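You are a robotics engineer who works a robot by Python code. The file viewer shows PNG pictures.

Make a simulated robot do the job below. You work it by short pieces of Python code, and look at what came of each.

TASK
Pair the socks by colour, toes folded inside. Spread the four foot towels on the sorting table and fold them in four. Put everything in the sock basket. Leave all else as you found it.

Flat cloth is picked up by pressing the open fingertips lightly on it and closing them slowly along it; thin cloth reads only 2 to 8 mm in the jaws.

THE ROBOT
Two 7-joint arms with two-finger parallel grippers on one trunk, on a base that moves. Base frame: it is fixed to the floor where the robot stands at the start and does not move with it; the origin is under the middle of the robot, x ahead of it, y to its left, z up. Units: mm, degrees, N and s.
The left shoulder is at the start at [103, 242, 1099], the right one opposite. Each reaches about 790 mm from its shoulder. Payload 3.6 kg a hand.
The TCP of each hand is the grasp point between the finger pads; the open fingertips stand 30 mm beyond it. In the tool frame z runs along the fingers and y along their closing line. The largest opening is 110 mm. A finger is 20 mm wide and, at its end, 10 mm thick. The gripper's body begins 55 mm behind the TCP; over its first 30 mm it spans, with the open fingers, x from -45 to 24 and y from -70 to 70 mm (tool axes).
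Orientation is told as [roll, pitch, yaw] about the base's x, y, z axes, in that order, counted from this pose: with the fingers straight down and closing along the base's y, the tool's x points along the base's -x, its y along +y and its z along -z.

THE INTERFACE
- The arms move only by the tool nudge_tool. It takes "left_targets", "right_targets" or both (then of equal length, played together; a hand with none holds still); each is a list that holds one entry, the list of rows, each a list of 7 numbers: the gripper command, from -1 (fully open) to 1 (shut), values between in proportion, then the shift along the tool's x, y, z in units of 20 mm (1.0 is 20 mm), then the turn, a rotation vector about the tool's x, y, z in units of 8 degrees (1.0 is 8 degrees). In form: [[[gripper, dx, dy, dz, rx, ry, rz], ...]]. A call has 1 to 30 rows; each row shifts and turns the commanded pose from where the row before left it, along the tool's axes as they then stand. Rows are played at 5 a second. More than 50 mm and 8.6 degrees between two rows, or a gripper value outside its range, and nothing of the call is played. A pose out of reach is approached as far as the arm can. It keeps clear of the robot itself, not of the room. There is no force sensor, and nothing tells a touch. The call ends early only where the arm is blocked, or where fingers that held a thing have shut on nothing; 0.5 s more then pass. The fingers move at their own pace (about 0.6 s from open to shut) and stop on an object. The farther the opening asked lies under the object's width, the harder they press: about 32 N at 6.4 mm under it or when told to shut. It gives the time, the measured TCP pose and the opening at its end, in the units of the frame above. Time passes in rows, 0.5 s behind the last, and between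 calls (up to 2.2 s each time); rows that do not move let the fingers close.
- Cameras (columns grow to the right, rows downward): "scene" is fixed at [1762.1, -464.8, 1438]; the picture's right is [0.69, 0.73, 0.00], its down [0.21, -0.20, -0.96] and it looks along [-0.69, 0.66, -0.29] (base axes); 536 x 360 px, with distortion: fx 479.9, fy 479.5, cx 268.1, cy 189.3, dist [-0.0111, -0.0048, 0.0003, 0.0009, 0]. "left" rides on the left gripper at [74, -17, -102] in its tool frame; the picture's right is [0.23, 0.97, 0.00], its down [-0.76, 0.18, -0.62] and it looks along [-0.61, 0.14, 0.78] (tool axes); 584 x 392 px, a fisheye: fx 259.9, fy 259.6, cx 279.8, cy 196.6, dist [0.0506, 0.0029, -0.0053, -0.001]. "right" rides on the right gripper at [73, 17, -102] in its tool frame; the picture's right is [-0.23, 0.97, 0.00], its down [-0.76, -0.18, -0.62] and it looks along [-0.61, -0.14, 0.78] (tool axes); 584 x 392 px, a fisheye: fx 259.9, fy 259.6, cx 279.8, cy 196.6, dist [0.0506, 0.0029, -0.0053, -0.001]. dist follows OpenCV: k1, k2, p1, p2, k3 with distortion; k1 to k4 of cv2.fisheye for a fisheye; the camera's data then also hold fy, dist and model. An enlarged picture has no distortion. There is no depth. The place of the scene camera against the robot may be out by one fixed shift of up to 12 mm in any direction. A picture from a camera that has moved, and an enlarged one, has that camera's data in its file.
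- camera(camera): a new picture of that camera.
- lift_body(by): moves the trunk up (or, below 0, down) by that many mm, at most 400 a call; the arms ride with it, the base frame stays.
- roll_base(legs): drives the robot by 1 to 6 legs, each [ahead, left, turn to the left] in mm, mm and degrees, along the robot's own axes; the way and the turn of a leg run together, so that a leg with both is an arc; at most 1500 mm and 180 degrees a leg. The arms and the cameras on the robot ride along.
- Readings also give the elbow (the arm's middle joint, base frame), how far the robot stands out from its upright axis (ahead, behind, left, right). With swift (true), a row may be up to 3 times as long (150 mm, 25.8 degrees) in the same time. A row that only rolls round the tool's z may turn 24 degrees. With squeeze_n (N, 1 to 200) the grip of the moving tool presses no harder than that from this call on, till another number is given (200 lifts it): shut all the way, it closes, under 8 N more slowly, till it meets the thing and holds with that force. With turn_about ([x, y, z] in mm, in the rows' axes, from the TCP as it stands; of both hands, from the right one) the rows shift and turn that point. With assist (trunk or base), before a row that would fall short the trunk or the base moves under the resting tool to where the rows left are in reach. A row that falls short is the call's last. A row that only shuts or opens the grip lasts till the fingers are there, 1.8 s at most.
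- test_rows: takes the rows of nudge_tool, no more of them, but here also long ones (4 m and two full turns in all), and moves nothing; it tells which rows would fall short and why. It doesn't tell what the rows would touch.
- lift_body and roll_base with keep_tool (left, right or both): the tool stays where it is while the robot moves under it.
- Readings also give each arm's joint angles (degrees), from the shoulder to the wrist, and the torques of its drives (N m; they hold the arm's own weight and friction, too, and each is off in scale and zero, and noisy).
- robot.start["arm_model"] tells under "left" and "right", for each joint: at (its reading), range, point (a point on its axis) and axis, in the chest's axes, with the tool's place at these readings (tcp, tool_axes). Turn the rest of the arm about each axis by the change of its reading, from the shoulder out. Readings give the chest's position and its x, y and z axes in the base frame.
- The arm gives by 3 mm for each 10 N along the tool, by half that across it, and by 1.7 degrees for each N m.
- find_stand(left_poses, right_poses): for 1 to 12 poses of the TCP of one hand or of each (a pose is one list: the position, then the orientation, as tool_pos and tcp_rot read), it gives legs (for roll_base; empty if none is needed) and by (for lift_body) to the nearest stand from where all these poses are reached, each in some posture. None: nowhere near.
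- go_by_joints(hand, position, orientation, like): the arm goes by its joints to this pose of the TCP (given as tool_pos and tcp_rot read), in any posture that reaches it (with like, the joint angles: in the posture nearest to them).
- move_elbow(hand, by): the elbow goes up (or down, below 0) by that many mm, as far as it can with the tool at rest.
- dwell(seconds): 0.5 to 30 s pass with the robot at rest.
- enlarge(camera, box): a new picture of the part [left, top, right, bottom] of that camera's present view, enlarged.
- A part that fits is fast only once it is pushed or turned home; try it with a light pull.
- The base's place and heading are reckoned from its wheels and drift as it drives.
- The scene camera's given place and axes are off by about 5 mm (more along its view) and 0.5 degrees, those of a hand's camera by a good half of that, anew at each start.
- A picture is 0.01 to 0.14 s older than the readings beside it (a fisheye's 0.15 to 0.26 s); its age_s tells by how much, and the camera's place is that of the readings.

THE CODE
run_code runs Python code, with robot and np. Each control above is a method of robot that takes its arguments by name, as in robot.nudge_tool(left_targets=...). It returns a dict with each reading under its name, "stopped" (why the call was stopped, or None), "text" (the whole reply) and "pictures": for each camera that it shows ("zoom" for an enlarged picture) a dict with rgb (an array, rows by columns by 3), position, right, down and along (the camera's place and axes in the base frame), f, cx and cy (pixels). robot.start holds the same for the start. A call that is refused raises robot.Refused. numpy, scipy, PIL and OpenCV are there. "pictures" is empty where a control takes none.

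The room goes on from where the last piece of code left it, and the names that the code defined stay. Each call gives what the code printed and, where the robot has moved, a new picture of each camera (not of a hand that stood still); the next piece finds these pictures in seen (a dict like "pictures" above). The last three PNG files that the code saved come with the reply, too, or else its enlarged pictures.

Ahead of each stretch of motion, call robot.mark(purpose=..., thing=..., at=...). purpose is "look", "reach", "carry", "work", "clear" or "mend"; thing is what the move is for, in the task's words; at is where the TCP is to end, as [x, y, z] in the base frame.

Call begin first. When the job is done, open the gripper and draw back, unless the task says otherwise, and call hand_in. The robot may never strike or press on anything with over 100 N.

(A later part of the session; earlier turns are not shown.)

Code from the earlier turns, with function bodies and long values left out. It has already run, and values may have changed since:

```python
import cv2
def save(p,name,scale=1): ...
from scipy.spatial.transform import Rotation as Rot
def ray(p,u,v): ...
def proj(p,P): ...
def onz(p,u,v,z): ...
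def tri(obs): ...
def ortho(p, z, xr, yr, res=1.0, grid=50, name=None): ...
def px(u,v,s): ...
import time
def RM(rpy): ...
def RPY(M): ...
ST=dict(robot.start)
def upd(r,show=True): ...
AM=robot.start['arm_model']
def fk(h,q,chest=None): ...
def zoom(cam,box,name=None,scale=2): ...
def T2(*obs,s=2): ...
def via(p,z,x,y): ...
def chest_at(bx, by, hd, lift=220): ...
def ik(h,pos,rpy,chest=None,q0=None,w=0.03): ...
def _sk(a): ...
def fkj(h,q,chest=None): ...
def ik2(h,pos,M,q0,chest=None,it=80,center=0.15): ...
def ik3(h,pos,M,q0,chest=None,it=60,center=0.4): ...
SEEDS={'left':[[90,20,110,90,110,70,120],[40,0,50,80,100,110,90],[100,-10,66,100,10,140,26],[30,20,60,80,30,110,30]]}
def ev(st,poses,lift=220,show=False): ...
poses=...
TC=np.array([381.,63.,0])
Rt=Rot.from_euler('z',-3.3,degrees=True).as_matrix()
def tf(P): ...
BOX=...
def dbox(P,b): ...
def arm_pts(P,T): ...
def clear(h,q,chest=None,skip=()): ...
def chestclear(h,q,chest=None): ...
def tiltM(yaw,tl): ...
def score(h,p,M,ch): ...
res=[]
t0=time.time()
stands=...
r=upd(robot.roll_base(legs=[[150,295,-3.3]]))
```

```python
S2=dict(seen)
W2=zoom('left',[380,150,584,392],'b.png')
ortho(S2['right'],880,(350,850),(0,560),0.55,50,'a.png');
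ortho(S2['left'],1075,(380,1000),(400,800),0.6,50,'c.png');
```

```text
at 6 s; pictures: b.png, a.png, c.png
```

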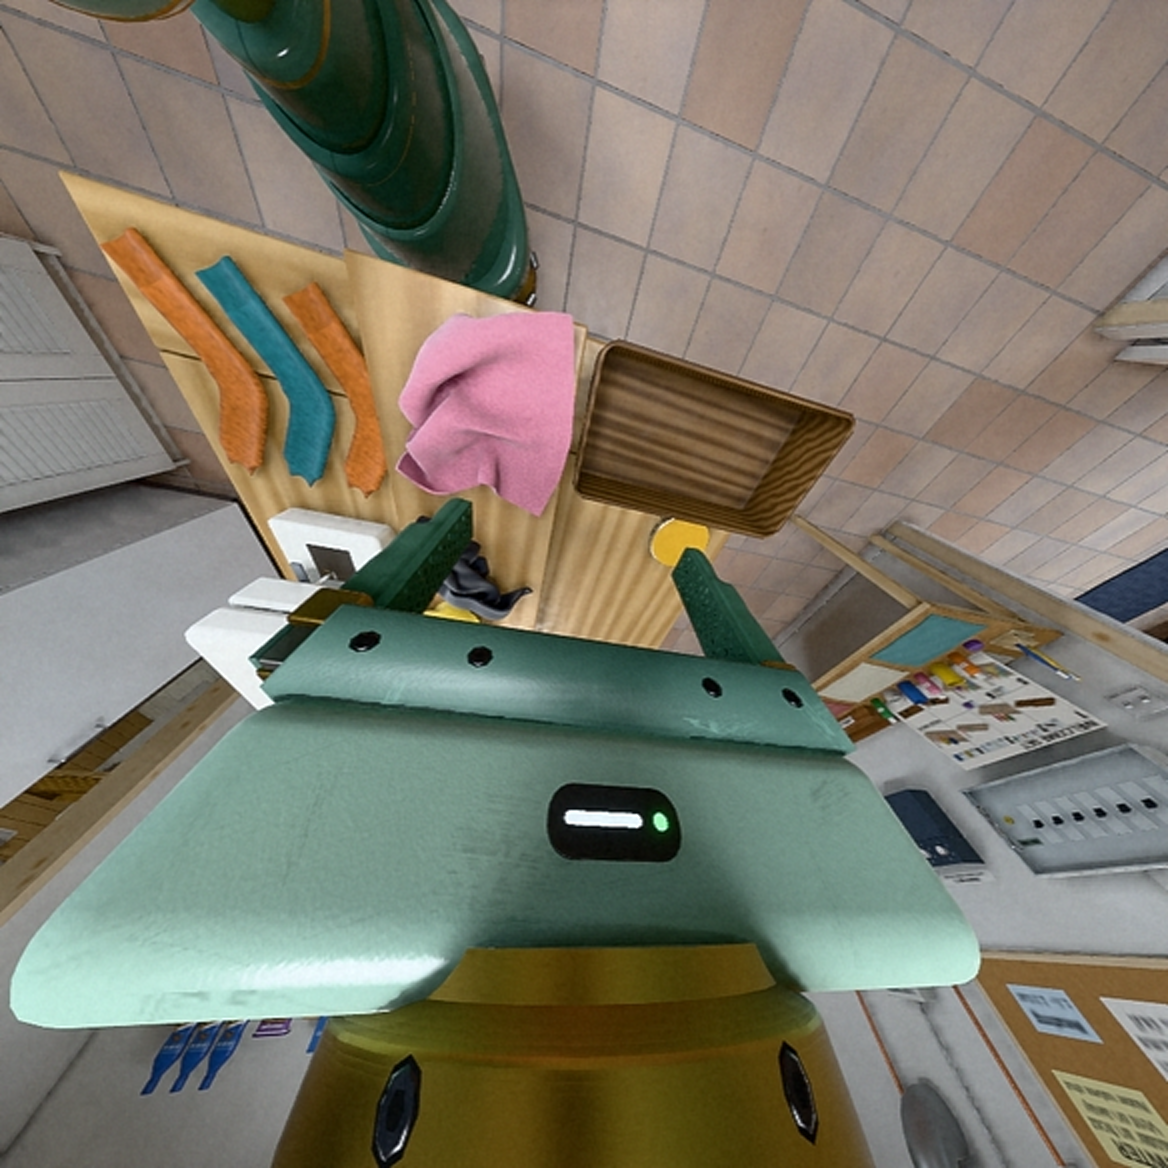

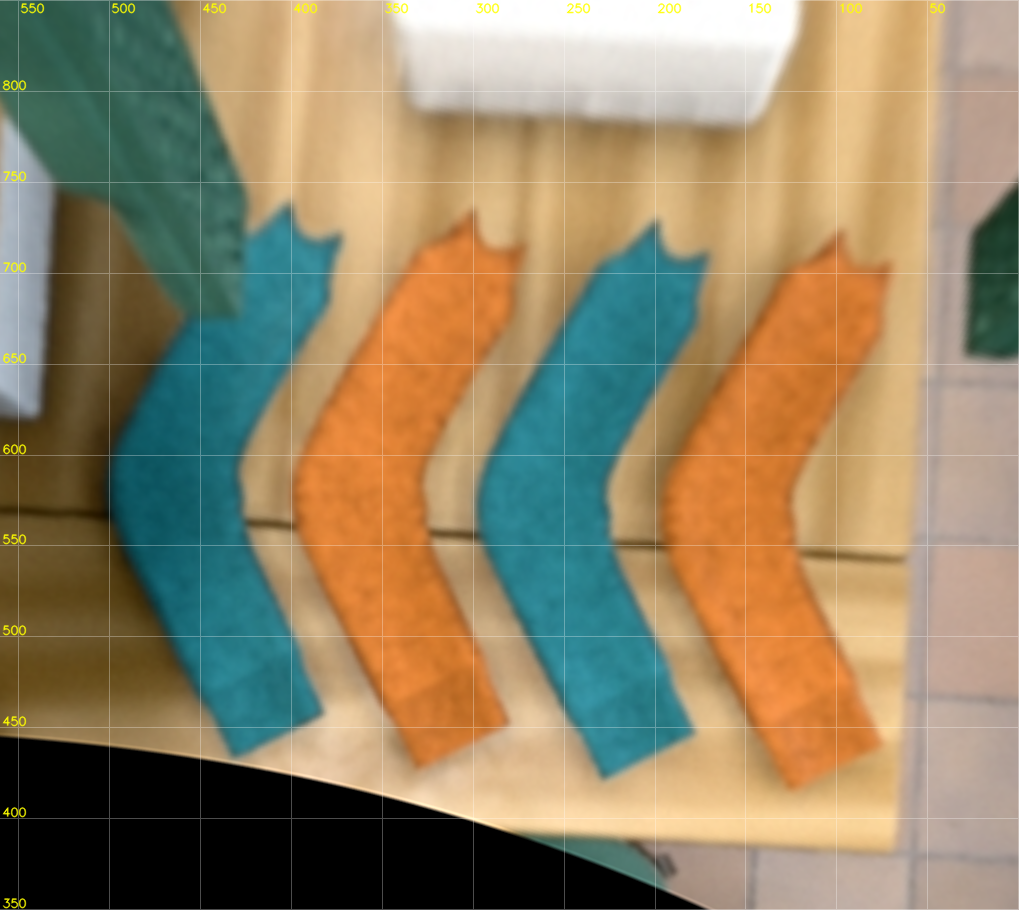

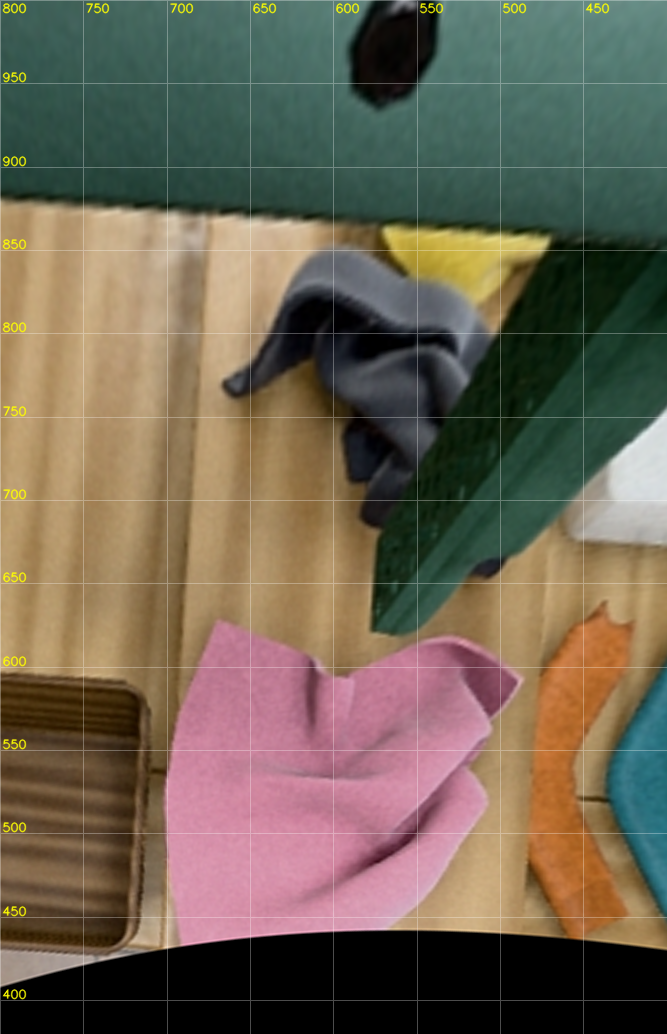

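```python
from scipy.interpolate import PchipInterpolator
from scipy.spatial.transform import Slerp
CMD={}
def sync(hands=('left','right')):
    for h in hands:
        CMD[h]=dict(p=np.array(ST[h+'_tool_pos'],float),M=RM(ST[h+'_tcp_rot']),w=CMD.get(h,{}).get('w',110.))
sync()
def asM(o): return RM(o) if np.ndim(o)==1 else np.array(o)
def plan(steps):
    """steps: list of dict(L=(p,o,w),R=(p,o,w),v=mm per row,n=rows); None parts stay"""
    hands=[h for h,k in (('left','L'),('right','R')) if any(k in s for s in steps)]
    W={h:[(CMD[h]['p'],CMD[h]['M'],CMD[h]['w'])] for h in hands};T=[0]
    for s in steps:
        n=1
        for h in hands:
            p0,M0,w0=W[h][-1];t=s.get('L' if h=='left' else 'R',(None,None,None));t=tuple(t)+(None,)*(3-len(t))
            p=p0 if t[0] is None else np.array(t[0],float);M=M0 if t[1] is None else asM(t[1]);w=w0 if t[2] is None else t[2]
            W[h].append((p,M,w));a=np.degrees(Rot.from_matrix(M0.T@M).magnitude())
            n=max(n,int(np.ceil(np.linalg.norm(p-p0)/s.get('v',32))),int(np.ceil(a/s.get('va',7.5))))
        T.append(T[-1]+max(n,s.get('n',1)))
    T=np.array(T);tt=np.arange(T[-1]+1);out={}
    for h in hands:
        P=np.array([w[0] for w in W[h]])
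        Ps=PchipInterpolator(T,P)(tt) if len(T)>2 else np.stack([np.interp(tt,T,P[:,i]) for i in range(3)],1)
        Ms=Slerp(T,Rot.from_matrix([w[1] for w in W[h]]))(tt).as_matrix()
        ws=np.interp(tt,T,[w[2] for w in W[h]])
        rows=[]
        for i in range(1,len(tt)):
            d=Ms[i-1].T@(Ps[i]-Ps[i-1]);rv=np.degrees(Rot.from_matrix(Ms[i-1].T@Ms[i]).as_rotvec())
            assert np.linalg.norm(d)<49.9 and np.linalg.norm(rv)<8.55,(h,i,d,rv)
            rows.append([float(np.clip(1-2*ws[i]/110,-1,1))]+(d/20).tolist()+(rv/8).tolist())
        out[h]=dict(rows=rows,P=Ps,M=Ms,w=ws)
    return out
def predict(pl,center=0.1,every=4):
    for h,o in pl.items():
        q=np.array(ST[h+'_joint angles'],float);wc=(999,'');wm=999;we=0;wch=999
        for i,(p,M) in enumerate(zip(o['P'],o['M'])):
            q,e,mg,P=ik3(h,p,M,q,it=10,center=center);c=clear(h,q)
            wc=min(wc,(round(c[0]),c[1],i));wm=min(wm,mg);we=max(we,e);wch=min(wch,chestclear(h,q))
        print(h,'rows',len(o['rows']),'clear',wc,'chest',round(wch),'margin',round(wm),'err',round(we,1),'end q',q.round().astype(int),'elb',P[3].round())
def test(steps):
    pl=plan(steps);predict(pl)
    kw={}
    for h,o in pl.items():
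        k=int(np.ceil(len(o['rows'])/30));idx=list(range(0,len(o['P']),k))
        if idx[-1]!=len(o['P'])-1: idx.append(len(o['P'])-1)
        rows=[]
        for a,b in zip(idx[:-1],idx[1:]):
            rows.append([o['rows'][b-1][0]]+(o['M'][a].T@(o['P'][b]-o['P'][a])/20).tolist()+(np.degrees(Rot.from_matrix(o['M'][a].T@o['M'][b]).as_rotvec())/8).tolist())
        kw[h+'_targets']=[rows]
    print(robot.test_rows(**kw)['text'])
def go(steps,show=True,**kw):
    pl=plan(steps);n=len(next(iter(pl.values()))['rows']);k=int(np.ceil(n/30));cuts=np.linspace(0,n,k+1).round().astype(int)
    for a,b in zip(cuts[:-1],cuts[1:]):
        r=robot.nudge_tool(**{h+'_targets':[o['rows'][a:b]] for h,o in pl.items()},**kw);upd(r,show and (b==n or bool(r['stopped'])))
        for h,o in pl.items(): CMD[h]=dict(p=o['P'][b],M=o['M'][b],w=o['w'][b])
        if r['stopped']:
            print('STOPPED',r['text']);sync(list(pl));return r
    if show:
        for h in pl: print('  off',h,(np.array(ST[h+'_tool_pos'])-CMD[h]['p']).round(1),'ang',round(np.degrees(Rot.from_matrix(RM(ST[h+'_tcp_rot']).T@CMD[h]['M']).magnitude()),1),'tq',ST[h+'_joint torques'],'clear',clear(h,ST[h+'_joint angles']))
    return r
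test([dict(R=([455,125,1030],[0,0,20],74)),dict(R=([448,109,945],[0,0,24],72),v=25)])
test([dict(R=([448,109,906],[0,0,24],72)),dict(R=([500,130,1080],)),dict(R=([600,140,1230],)),dict(R=([660,330,1230],)),dict(R=([570,320,1080],)),dict(R=([459,315,914],))])
```

```text
right rows 13 clear (117, 'table', 13) chest 47 margin 12 err 0.0 end q [  89   35 -127  125 -137   72 -129] elb [ 443. -138. 1287.]
every row is in reach
Traceback (most recent call last):
  File "code18", line 64, in <module>
    test([dict(R=([448,109,906],[0,0,24],72)),dict(R=([500,130,1080],)),dict(R=([600,140,1230],)),dict(R=([660,330,1230],)),dict(R=([570,320,1080],)),dict(R=([459,315,914],))])
    ~~~~^^^^^^^^^^^^^^^^^^^^^^^^^^^^^^^^^^^^^^^^^^^^^^^^^^^^^^^^^^^^^^^^^^^^^^^^^^^^^^^^^^^^^^^^^^^^^^^^^^^^^^^^^^^^^^^^^^^^^^^^^^^^^^^^^^^^^^^^^^^^^^^^^^^^^^^^^^^^^^^^^^^^^^^^
  File "code18", line 43, in test
    pl=plan(steps);predict(pl)
  File "code18", line 31, in plan
    assert np.linalg.norm(d)<49.9 and np.linalg.norm(rv)<8.55,(h,i,d,rv)
           ^^^^^^^^^^^^^^^^^^^^^^^^^^^^^^^^^^^^^^^^^^^^^^^^^^
AssertionError: ('right', 1, array([ 10.65510762, -24.07539202,  61.43540592]), array([-0.02098386, -0.04508271, -2.10753595]))
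at 6 s; pictures: scene
```

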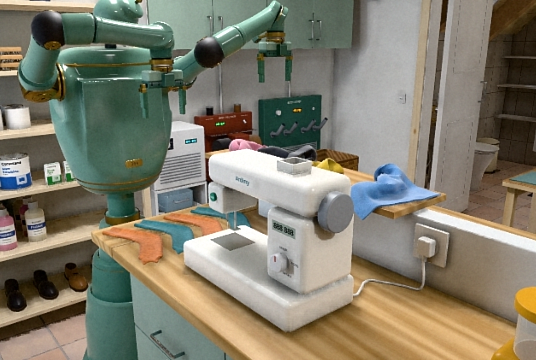

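```python
from scipy.interpolate import CubicHermiteSpline
class PchipInterpolator_:
    def __init__(s,T,P):
        import scipy.interpolate as si
        d=si.PchipInterpolator(T,P).derivative()(T)
        d[0]=0.5*(P[1]-P[0])/(T[1]-T[0]);d[-1]=0.4*(P[-1]-P[-2])/(T[-1]-T[-2])
        s.f=CubicHermiteSpline(T,P,d)
    def __call__(s,t): return s.f(t)
PchipInterpolator=PchipInterpolator_
test([dict(R=([448,109,906],[0,0,24],72)),dict(R=([500,130,1080],)),dict(R=([600,140,1230],)),dict(R=([660,330,1230],)),dict(R=([570,320,1080],)),dict(R=([459,315,914],))])
robot.mark(purpose='reach',thing='orange sock',at=[448,109,906])
r=go([dict(R=([455,125,1030],[0,0,20],74)),dict(R=([448,109,935],[0,0,24],72),v=25)])
```

```text
right rows 45 clear (78, 'table', 13) chest 31 margin 0 err 19.2 end q [  83   -5 -122   95 -124   71 -120] elb [ 489.   69. 1253.]
right hand would fall short: row 14, 15, 16, 17 (row 14: joint 7 at its end (1 is at the shoulder); short by 46.0 mm and 1.0 degrees; another posture of the arm reaches the last pose; with assist the robot looks for a place from which the rows are in reach)
t 9.5 stopped: None
  left [528.6, 716.7, 1336.8] [0.4, 0.0, -3.6] w 109.9 elb [506.1, 453.0, 1407.0] q [107, -14, 66, 102, 10, 147, 26]
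  right [447.8, 108.4, 934.2] [-0.4, 0.2, 24.0] w 74.1 elb [451.0, -126.1, 1293.0] q [91, 32, -131, 124, -136, 68, -125]
  off right [-0.2 -0.6 -0.8] ang 0.4 tq [10.93, -0.15, 4.32, 2.14, -0.07, 0.08, 0.11] clear (105.96236185673843, 'table')
at 10 s; pictures: scene, right
```

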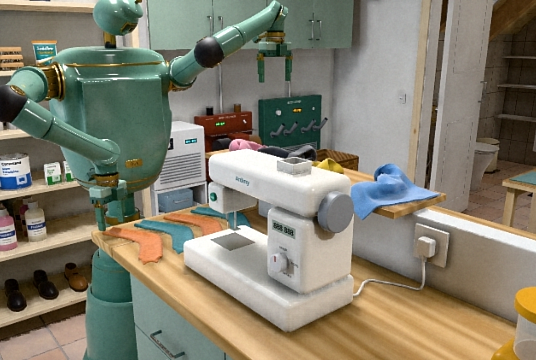

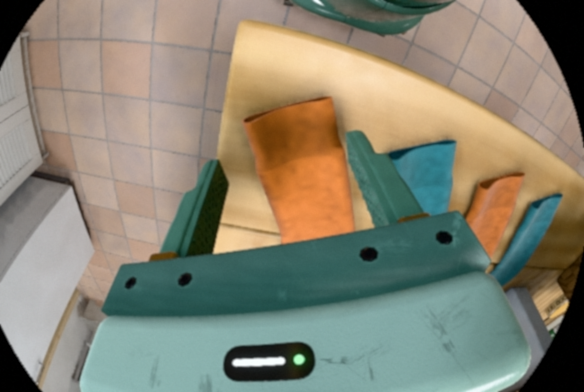

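```python
S3=dict(seen)
def tips(h,im,z,xr,yr,res):
    p=np.array(ST[h+'_tool_pos']);M=RM(ST[h+'_tcp_rot']);w=ST[h+'_width']
    for s in(-1,1):
        c=[p+M@np.array([a,s*(w/2+b),30]) for a,b in((-10,0),(10,0),(10,10),(-10,10))]
        pts=np.array([[(yr[1]-q[1])/res,(xr[1]-q[0])/res] for q in c]).round().astype(np.int32)
        cv2.polylines(im,[pts],True,(255,0,0),1,cv2.LINE_AA)
def top(p,z,xr,yr,res,name,grid=50,hands=()):
    im=ortho(p,z,xr,yr,res,grid)
    for h in hands: tips(h,im,z,xr,yr,res)
    save(im,name);return im
top(S3['right'],881,(360,560),(30,260),0.25,'a.png',20,('right',))
print(tri([(S3['right'],244,120),(S2['right'],*via(S2['right'],880,440,76))]),tri([(S3['right'],331,97),(S2['right'],*via(S2['right'],880,416,125))]),tri([(S3['right'],240,21),(S2['right'],*via(S2['right'],880,383,68))]))
for hi,o in [([650,330,1225],[0,0,10]),([650,330,1225],[25,0,24]),([650,330,1225],[25,-15,24]),([650,330,1225],[0,-25,24]),([630,320,1200],[15,0,24])]:
    print(hi,o)
    test([dict(R=([500,130,1080],)),dict(R=([600,140,1230],o)),dict(R=(hi,)),dict(R=([570,320,1080],[0,0,24])),dict(R=([459,315,914],))])
```

```text
(array([438. ,  81.7, 887. ]), [2.8, 2.8]) (array([413.5, 130. , 889.4]), [3.2, 3.2]) (array([381. ,  72.4, 886.4]), [2.9, 2.9])
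[650, 330, 1225] [0, 0, 10]
right rows 31 clear (82, 'shelf', 27) chest 31 margin 7 err 0.0 end q [  81   -3 -120   96 -128   75 -122] elb [ 487.   62. 1241.]
every row is in reach
[650, 330, 1225] [25, 0, 24]
right rows 31 clear (82, 'shelf', 27) chest 31 margin 0 err 26.1 end q [  81   -3 -120   96 -127   74 -122] elb [ 487.   63. 1244.]
right hand would fall short: row 5, 6, 7, 8, 9 (row 5: joint 7 at its end (1 is at the shoulder); short by 29.0 mm and 4.0 degrees; another posture of the arm reaches the last pose; with assist the robot looks for a place from which the rows are in reach)
[650, 330, 1225] [25, -15, 24]
right rows 31 clear (82, 'shelf', 27) chest 31 margin 0 err 10.2 end q [  82   -4 -121   96 -126   73 -121] elb [ 488.   64. 1246.]
right hand would fall short: row 6, 7 (row 6: joint 7 at its end (1 is at the shoulder); short by 29.0 mm and 5.0 degrees; another posture of the arm reaches the last pose; with assist the robot looks for a place from which the rows are in reach)
[650, 330, 1225] [0, -25, 24]
right rows 31 clear (82, 'shelf', 27) chest 31 margin 17 err 0.0 end q [  81   -3 -120   96 -127   74 -122] elb [ 487.   63. 1244.]
every row is in reach
[630, 320, 1200] [15, 0, 24]
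right rows 29 clear (81, 'shelf', 25) chest 31 margin 0 err 18.0 end q [  81   -3 -120   96 -127   74 -122] elb [ 487.   63. 1243.]
right hand would fall short: row 10, 11 (row 10: joint 7 at its end (1 is at the shoulder); short by 10.0 mm and 1.0 degrees; another posture of the arm reaches the last pose; with assist the robot looks for a place from which the rows are in reach)
at 10 s; pictures: scene, a.png
```

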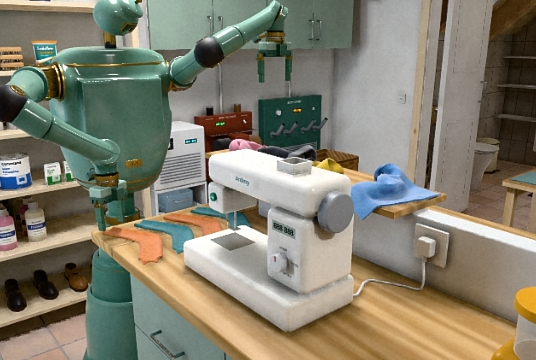

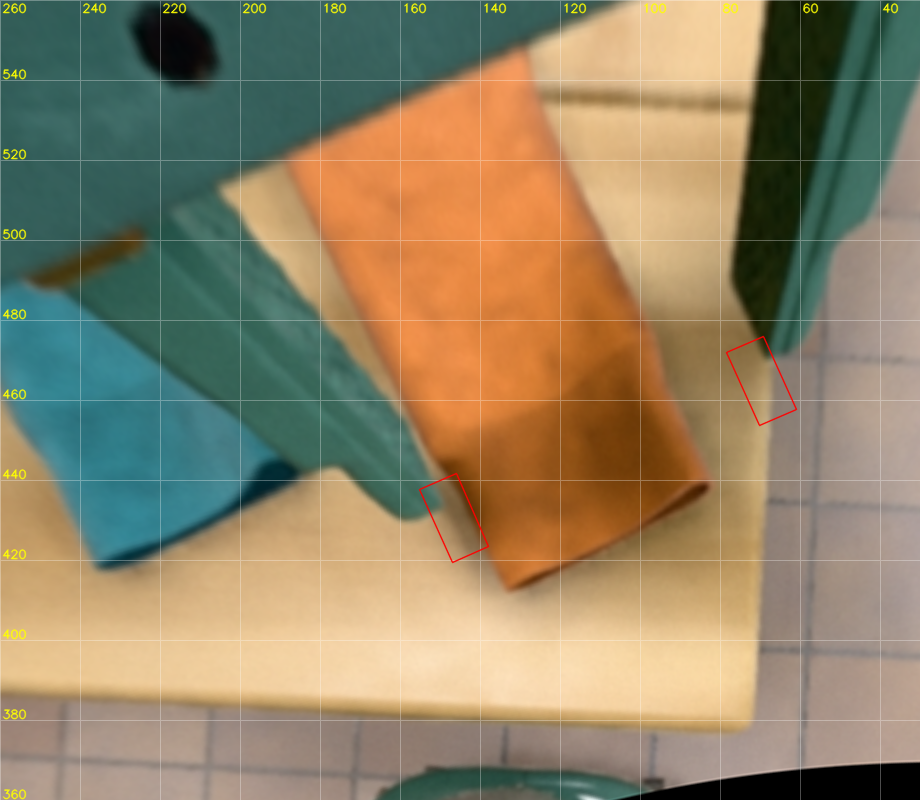

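```python
def touch(h,step=3,zmin=895,thr=1.8):
    k='L' if h=='left' else 'R';o0=ST[h+'_tool_pos'][2]-CMD[h]['p'][2]
    while CMD[h]['p'][2]-step>=zmin:
        r=go([{k:(CMD[h]['p']-[0,0,step],)}],show=False)
        o=ST[h+'_tool_pos'][2]-CMD[h]['p'][2];print(round(CMD[h]['p'][2],1),ST[h+'_tool_pos'],round(o,1),ST[h+'_joint torques'][:4],r['stopped'])
        if o-o0>thr or r['stopped']: break
r=go([dict(R=([443.5,116.5,918],[0,0,25],74),n=3)])
touch('right',3,900)
```

```text
t 10.5 stopped: None
  left [528.8, 716.7, 1336.8] [0.4, 0.0, -3.6] w 109.9 elb [506.1, 453.0, 1407.0] q [107, -14, 66, 102, 10, 147, 26]
  right [443.8, 116.3, 918.1] [-0.2, -0.2, 25.0] w 74.1 elb [454.9, -117.3, 1279.0] q [88, 30, -132, 122, -139, 67, -124]
  off right [ 0.3 -0.2  0.1] ang 0.3 tq [9.89, -0.88, 3.77, 2.22, -0.1, 0.02, 0.09] clear (90.1431382342904, 'table')
915.0 [443.7, 116.4, 915.5] 0.5 [10.14, -0.42, 3.96, 2.2] None
912.0 [443.1, 115.6, 911.8] -0.2 [10.33, -0.4, 3.99, 2.13] None
909.0 [443.5, 116.3, 908.7] -0.3 [10.29, -0.67, 3.91, 1.91] None
906.0 [443.7, 116.3, 908.2] 2.2 [8.58, 0.21, 3.56, 1.39] None
at 13 s; pictures: scene, right
```

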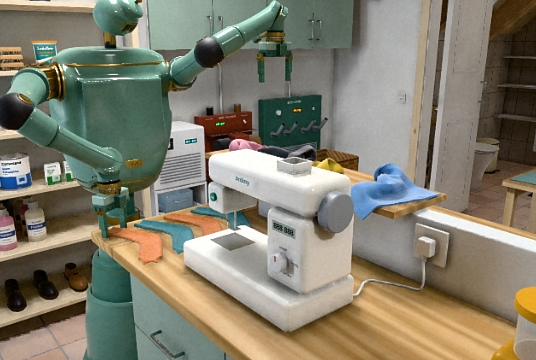

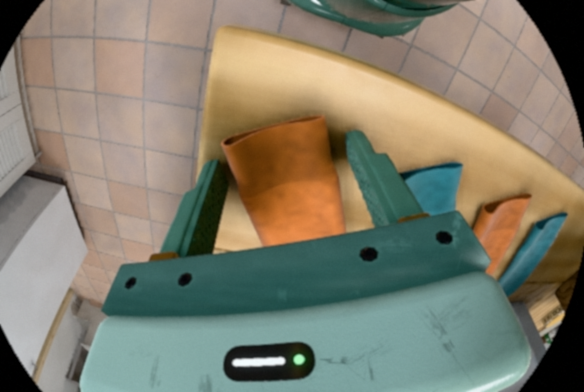

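```python
r=go([dict(R=([443.5,116.5,907.5],None,0),n=8),dict(R=(None,None,0),n=1)])
z=zoom('right',[190,70,390,260],'a.png',1.5)
```

```text
t 20.4 stopped: None
  left [528.6, 716.7, 1336.9] [0.4, 0.0, -3.6] w 109.9 elb [506.1, 453.0, 1407.0] q [107, -14, 66, 102, 10, 147, 26]
  right [443.4, 116.6, 908.2] [0.0, 0.1, 25.1] w 5.1 elb [455.1, -114.0, 1272.1] q [87, 30, -132, 120, -139, 66, -124]
  off right [-0.1  0.1  0.7] ang 0.1 tq [9.97, 0.47, 4.17, 1.34, -0.08, -0.16, 0.08] clear (80.18454917493864, 'table')
at 20 s; pictures: scene, right, a.png
```

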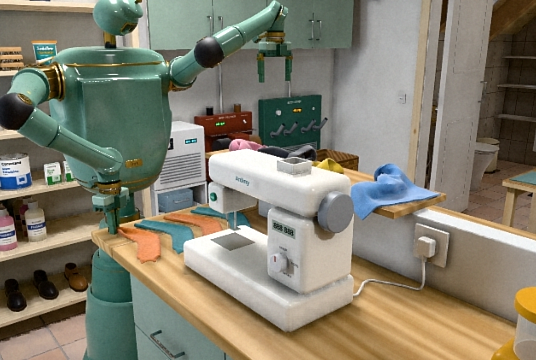

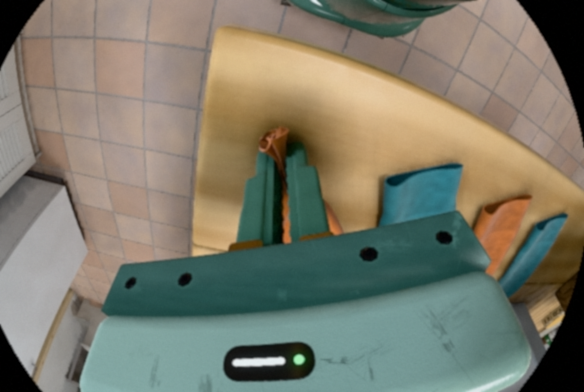

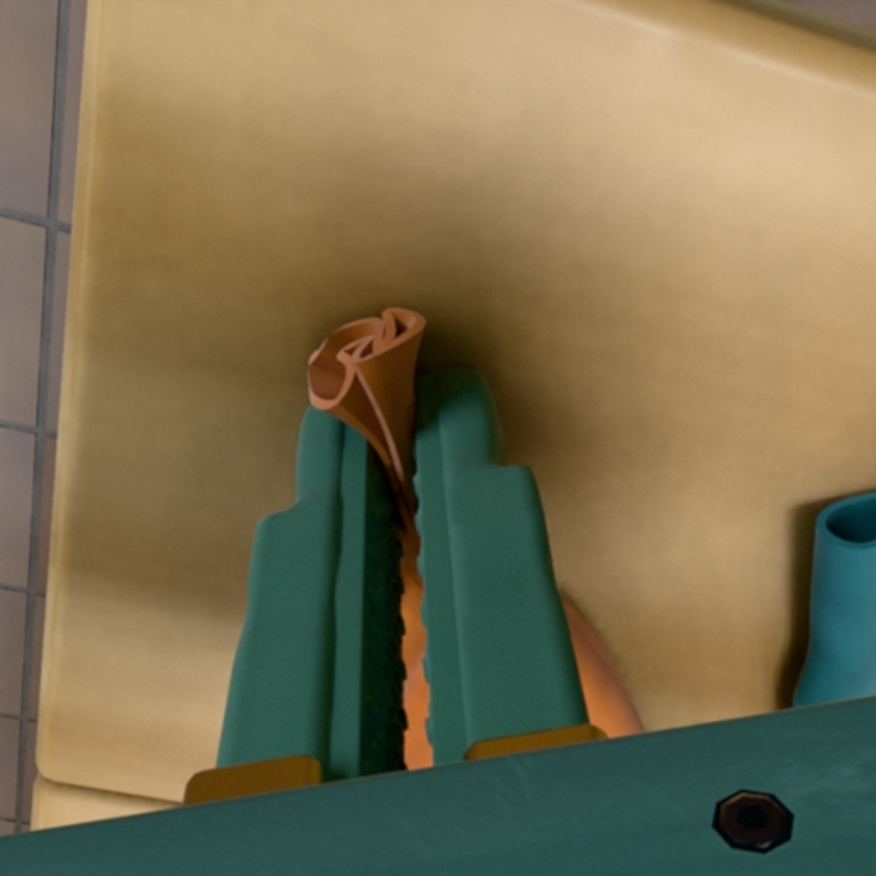

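```python
robot.mark(purpose='carry',thing='orange sock',at=[456,320,914])
st=[dict(R=([480,122,1030],),v=25),dict(R=([590,140,1215],[0,-20,24]),v=28),dict(R=([635,325,1228],),v=22)]
test(st)
r=go(st)
Zs=zoom('scene',[130,60,300,260],'a.png')
Zl=zoom('left',[20,20,200,200],'b.png')
Zr=zoom('right',[130,0,430,260],'c.png',1.5)
```

```text
right rows 23 clear (79, 'table', 0) chest 81 margin 16 err 0.0 end q [ 115    4 -102   86 -107   83 -149] elb [ 476.   28. 1435.]
every row is in reach
t 25.6 stopped: None
  left [528.8, 716.6, 1336.8] [0.4, 0.0, -3.6] w 109.9 elb [506.1, 453.0, 1407.0] q [107, -14, 66, 102, 10, 147, 26]
  right [635.3, 325.4, 1227.9] [-0.2, -20.2, 24.1] w 5.1 elb [472.0, 32.2, 1446.9] q [118, 3, -105, 86, -103, 80, -148]
  off right [ 0.3  0.4 -0.1] ang 0.3 tq [12.89, 3.49, 5.5, -3.01, -0.35, -0.46, 0.12] clear (183.33362623351718, 'head')
at 26 s; pictures: scene, right, a.png, b.png, c.png
```

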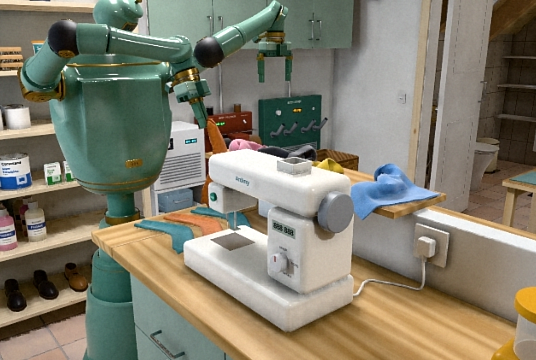

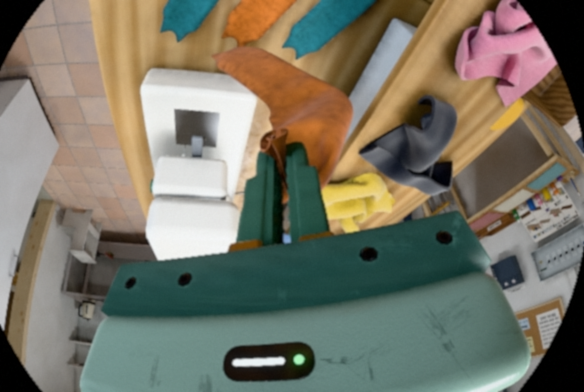

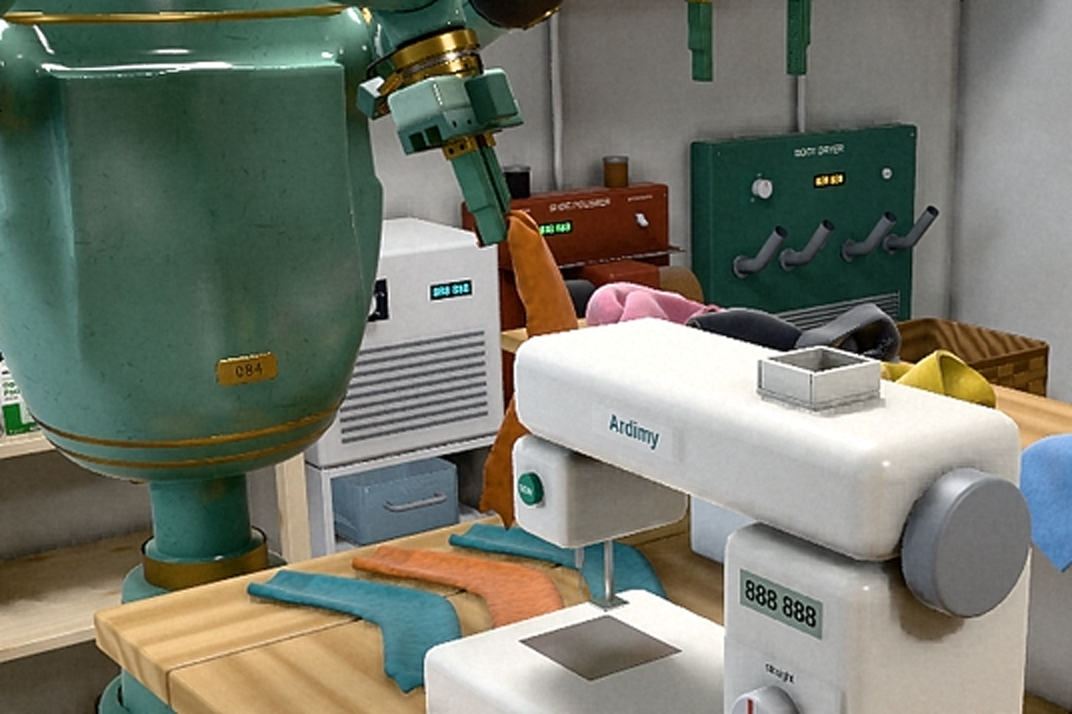

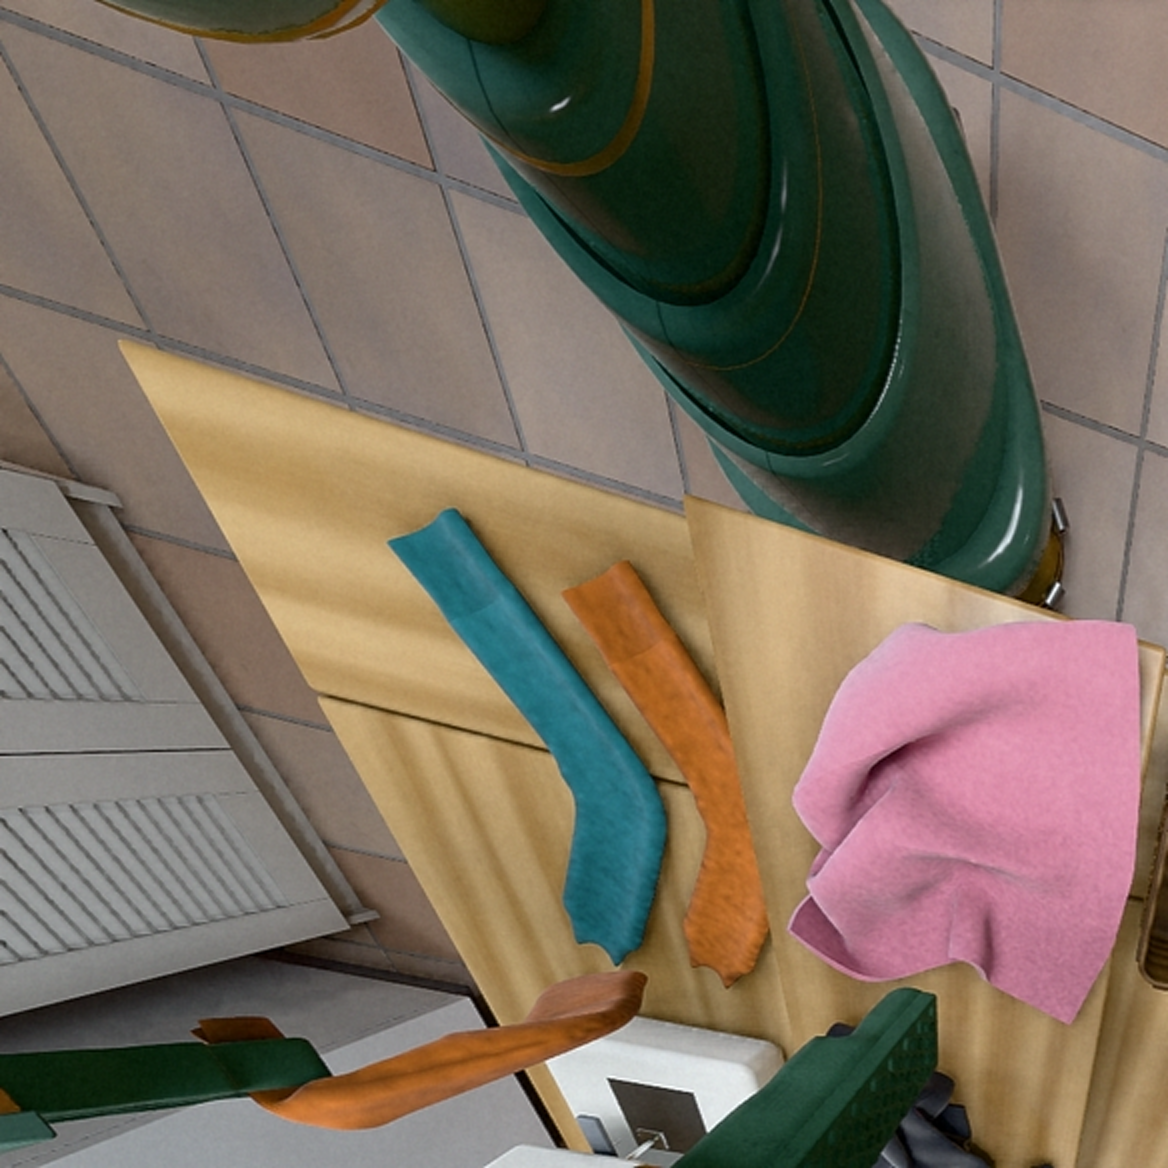

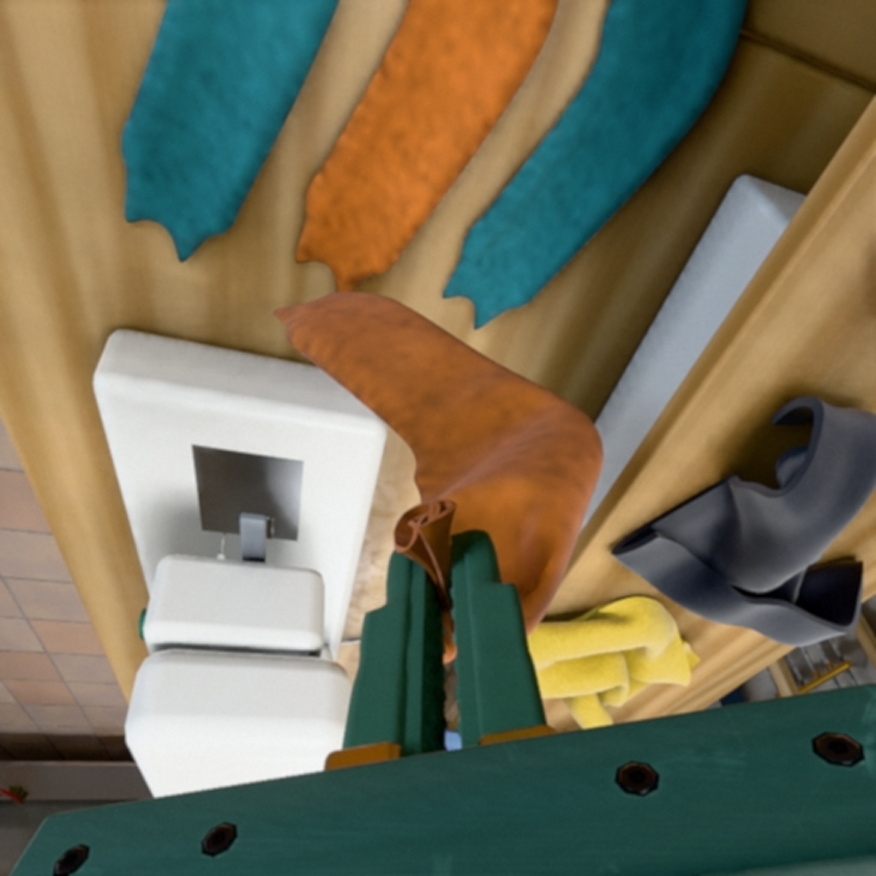

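```python
def TT(*obs): return tri([(p,*px(u,v,s)) for p,u,v,s in obs])
print('tip',TT((Zr,275,313,1.5),(Zs,482,510,2)),TT((Zr,275,313,1.5),(Zs,508,528,2)))
print('tip2',TT((Zr,335,293,1.5),(Zs,508,528,2)))
print('heel',TT((Zr,600,440,1.5),(Zl,520,1045,2)))
Zr2=zoom('right',[200,30,290,100],'a.png',1.5);Zs2=zoom('scene',[170,180,250,235],'b.png',1.5);Zl2=zoom('left',[60,110,140,180],'c.png',1.5)
print(onz(Zr,*px(343,290,1.5),880).round(),onz(Zr,*px(298,262,1.5),880).round())
```

```text
tip (array([ 693.9,  274. , 1001.2]), [4.1, 4.1]) (array([707. , 279.2, 986. ]), [12.2, 12.2])
tip2 (array([689.9, 302.5, 978.3]), [3.1, 3.1])
heel (array([ 639.2,  383. , 1160. ]), [8.8, 8.8])
[733. 306. 880.] [720. 275. 880.]
at 26 s; pictures: a.png, b.png, c.png
```

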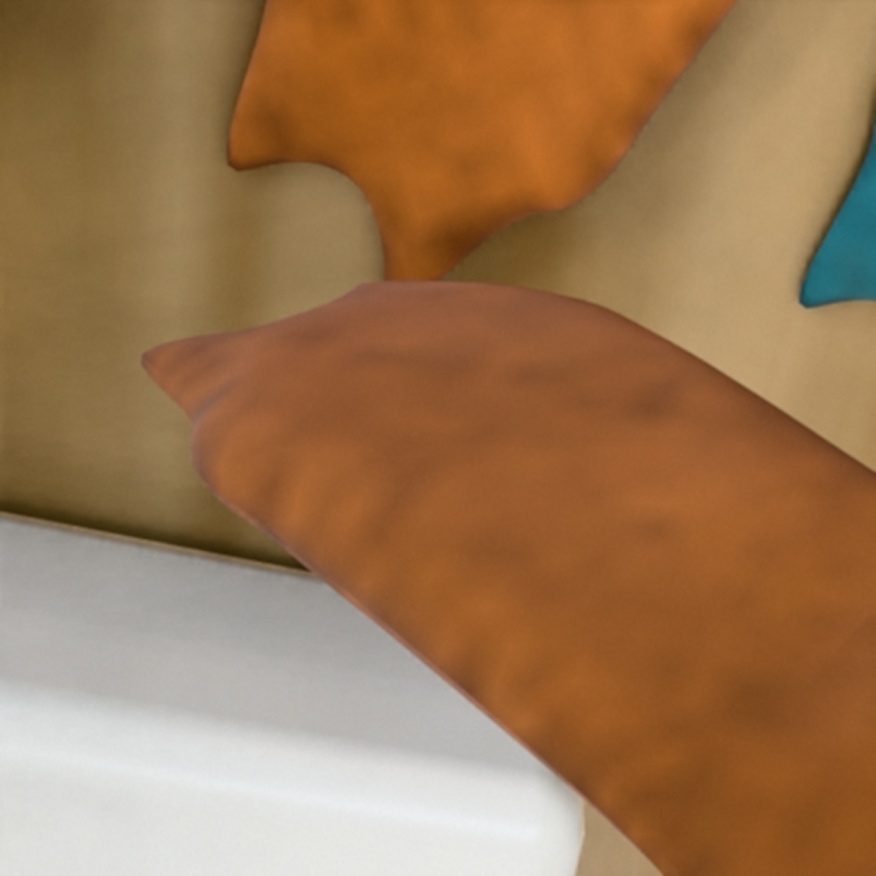

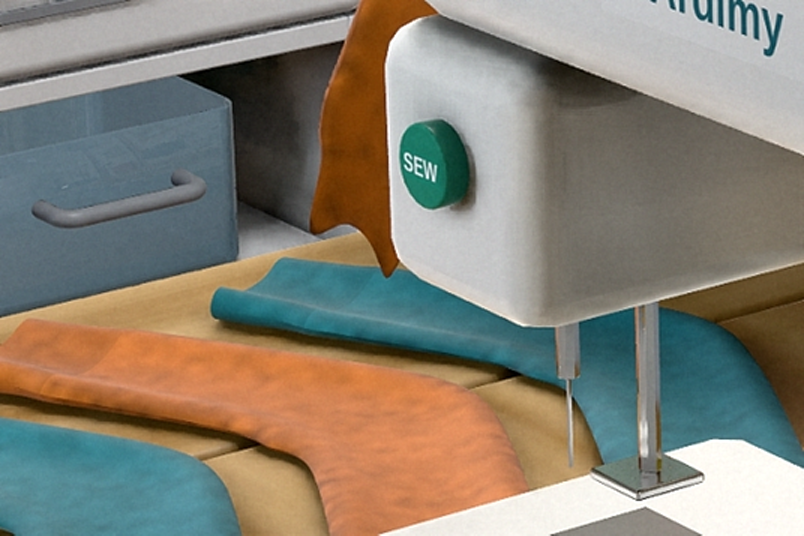

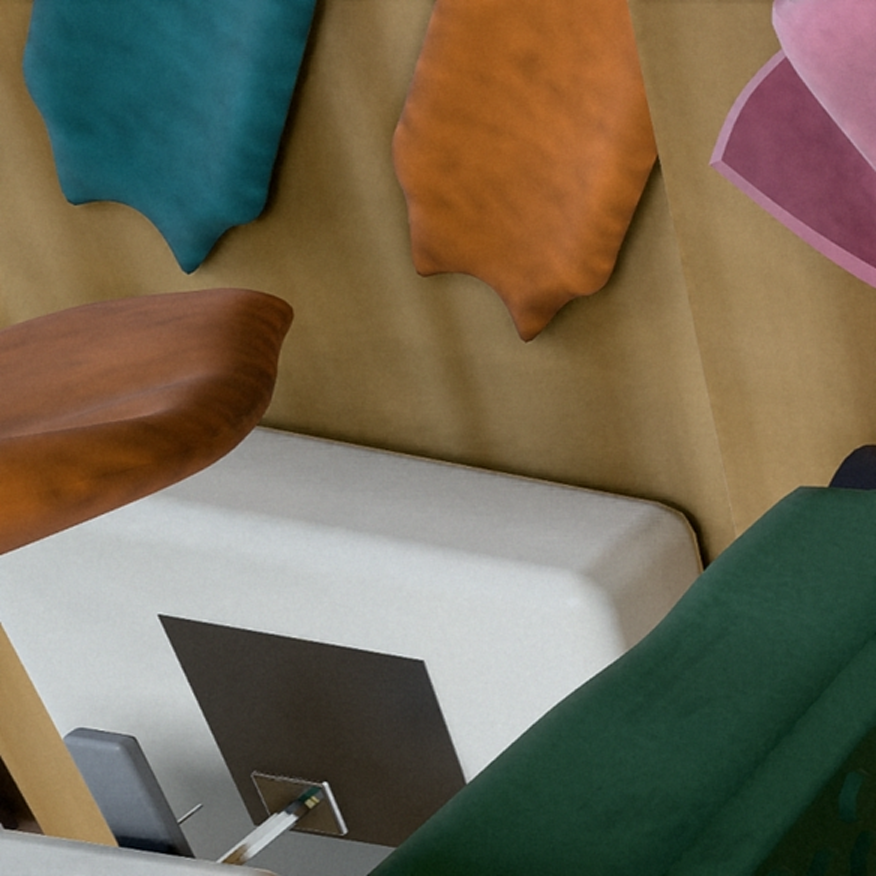

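```python
st=[dict(R=([694,329,1150],[0,-20,24]),v=22),dict(R=([672,329,1118],[0,-18,24]),v=15),dict(R=([570,326,1025],[0,-8,25]),v=20),dict(R=([472,323,938],[0,0,25]),v=20)]
test(st)
r=go(st)
Zs=zoom('scene',[110,170,260,280],'a.png')
Zl=zoom('left',[20,0,160,150],'b.png',1.5)
Zr=zoom('right',[130,30,430,280],'c.png',1.5)
```

```text
right rows 22 clear (77, 'shelf', 17) chest 43 margin 18 err 0.0 end q [  84   -4 -118   95 -123   75 -125] elb [ 491.   67. 1261.]
every row is in reach
t 31.0 stopped: None
  left [528.7, 716.8, 1336.8] [0.4, 0.0, -3.6] w 109.9 elb [506.1, 453.0, 1407.0] q [107, -14, 66, 102, 10, 147, 26]
  right [471.4, 322.6, 938.0] [0.1, 0.0, 24.9] w 5.1 elb [493.1, 77.1, 1280.9] q [88, -6, -122, 95, -118, 69, -122]
  off right [-0.6 -0.4  0. ] ang 0.1 tq [11.7, -0.52, 5.27, 0.3, -0.1, -0.18, 0.09] clear (81.84505714148422, 'shelf')
at 31 s; pictures: scene, right, a.png, b.png, c.png
```

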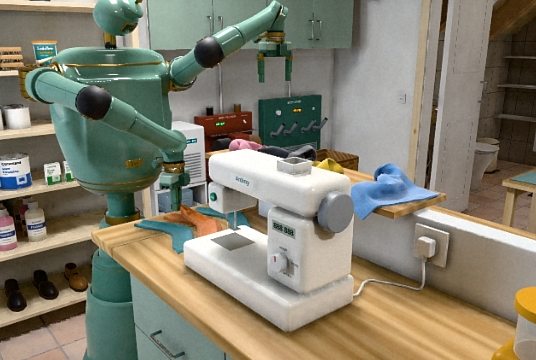

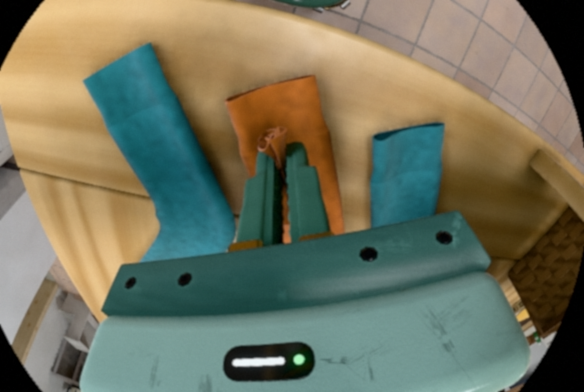

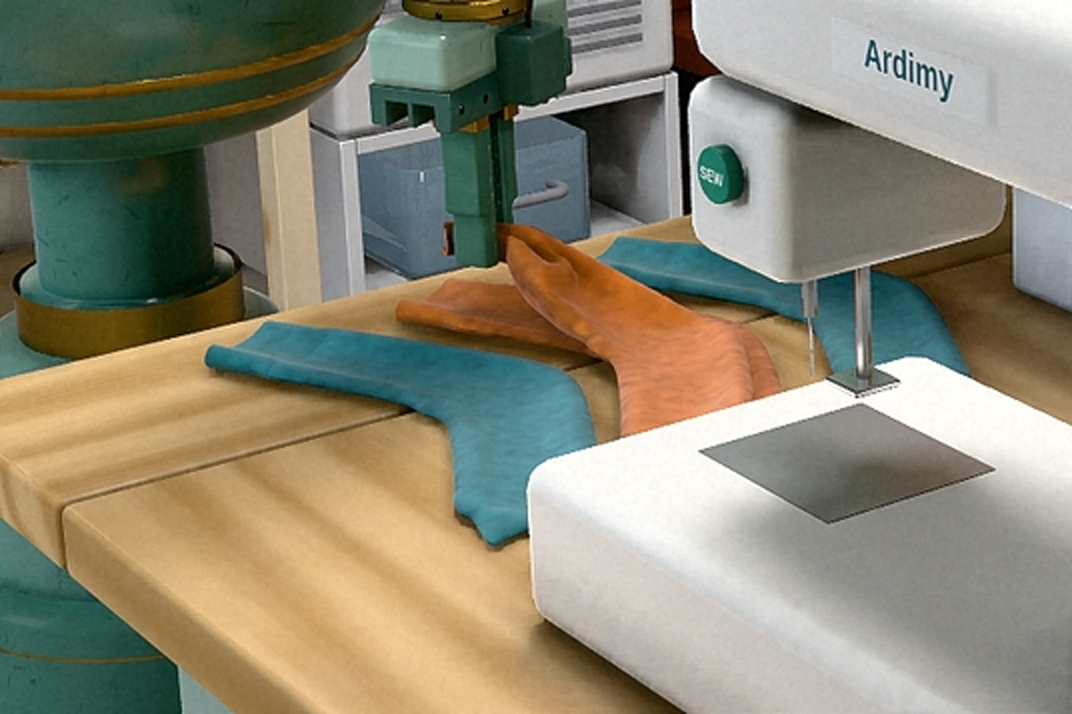

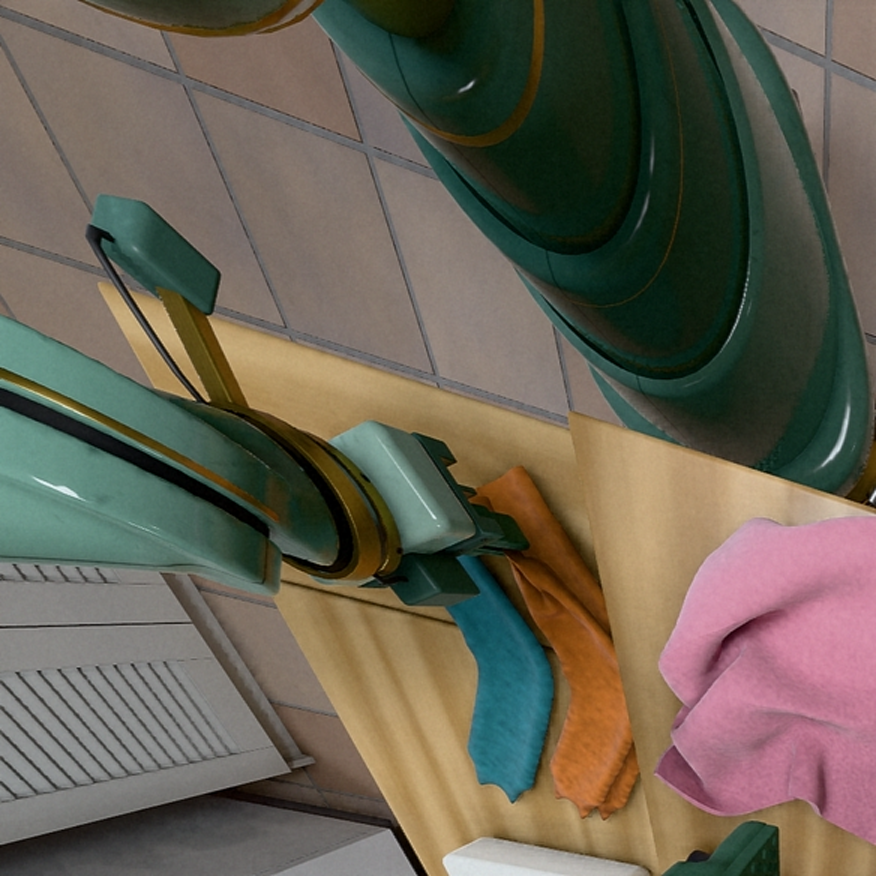

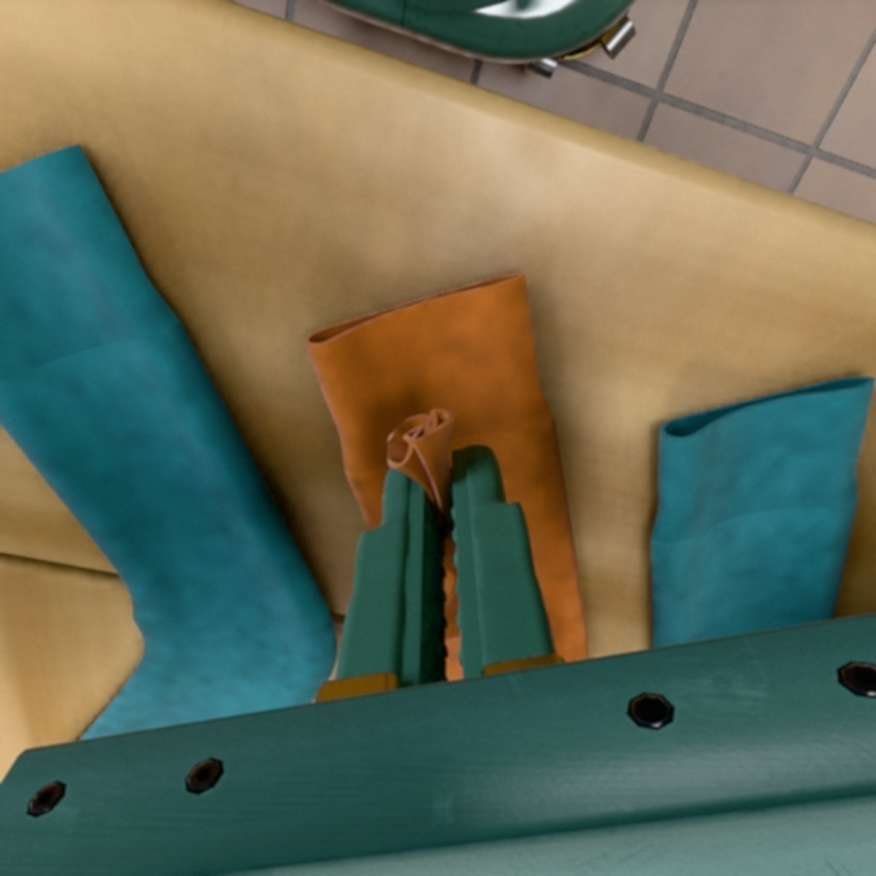

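```python
a=onz(Zr,*px(310,341,1.5),882);b=onz(Zr,*px(524,275,1.5),882);print(a.round(),b.round())
c=(a+b)/2+19*np.array([np.cos(.43),np.sin(.43),0]);print(c)
r=go([dict(R=([c[0],c[1]+2,916],),n=3),dict(R=(None,None,62),n=4)],show=False)
robot.mark(purpose='clear',thing='orange sock',at=[470,200,1080])
r=go([dict(R=([c[0],c[1],965],),v=20),dict(R=([480,170,1110],[0,0,10],80))])
Zl=zoom('left',[20,0,160,150],'b.png',1.5)
Wr=zoom('right',[130,30,560,280])
top(Wr,884,(380,800),(150,540),0.45,'a.png',20);
```

```text
[452. 285. 882.] [426. 335. 882.]
[456.15103291 317.71311284 882.        ]
t 35.3 stopped: None
  left [528.5, 716.4, 1337.1] [0.4, 0.0, -3.6] w 109.9 elb [506.1, 453.0, 1407.0] q [107, -14, 66, 102, 10, 147, 26]
  right [480.0, 170.0, 1110.2] [0.1, 0.2, 10.2] w 80.0 elb [453.9, -98.2, 1408.0] q [113, 27, -115, 126, -106, 80, -122]
  off right [0.  0.  0.2] ang 0.3 tq [10.79, -0.62, 4.92, -1.33, 0.08, 0.11, 0.03] clear (255.59309180782589, 'shelf')
at 35 s; pictures: scene, right, b.png, a.png
```

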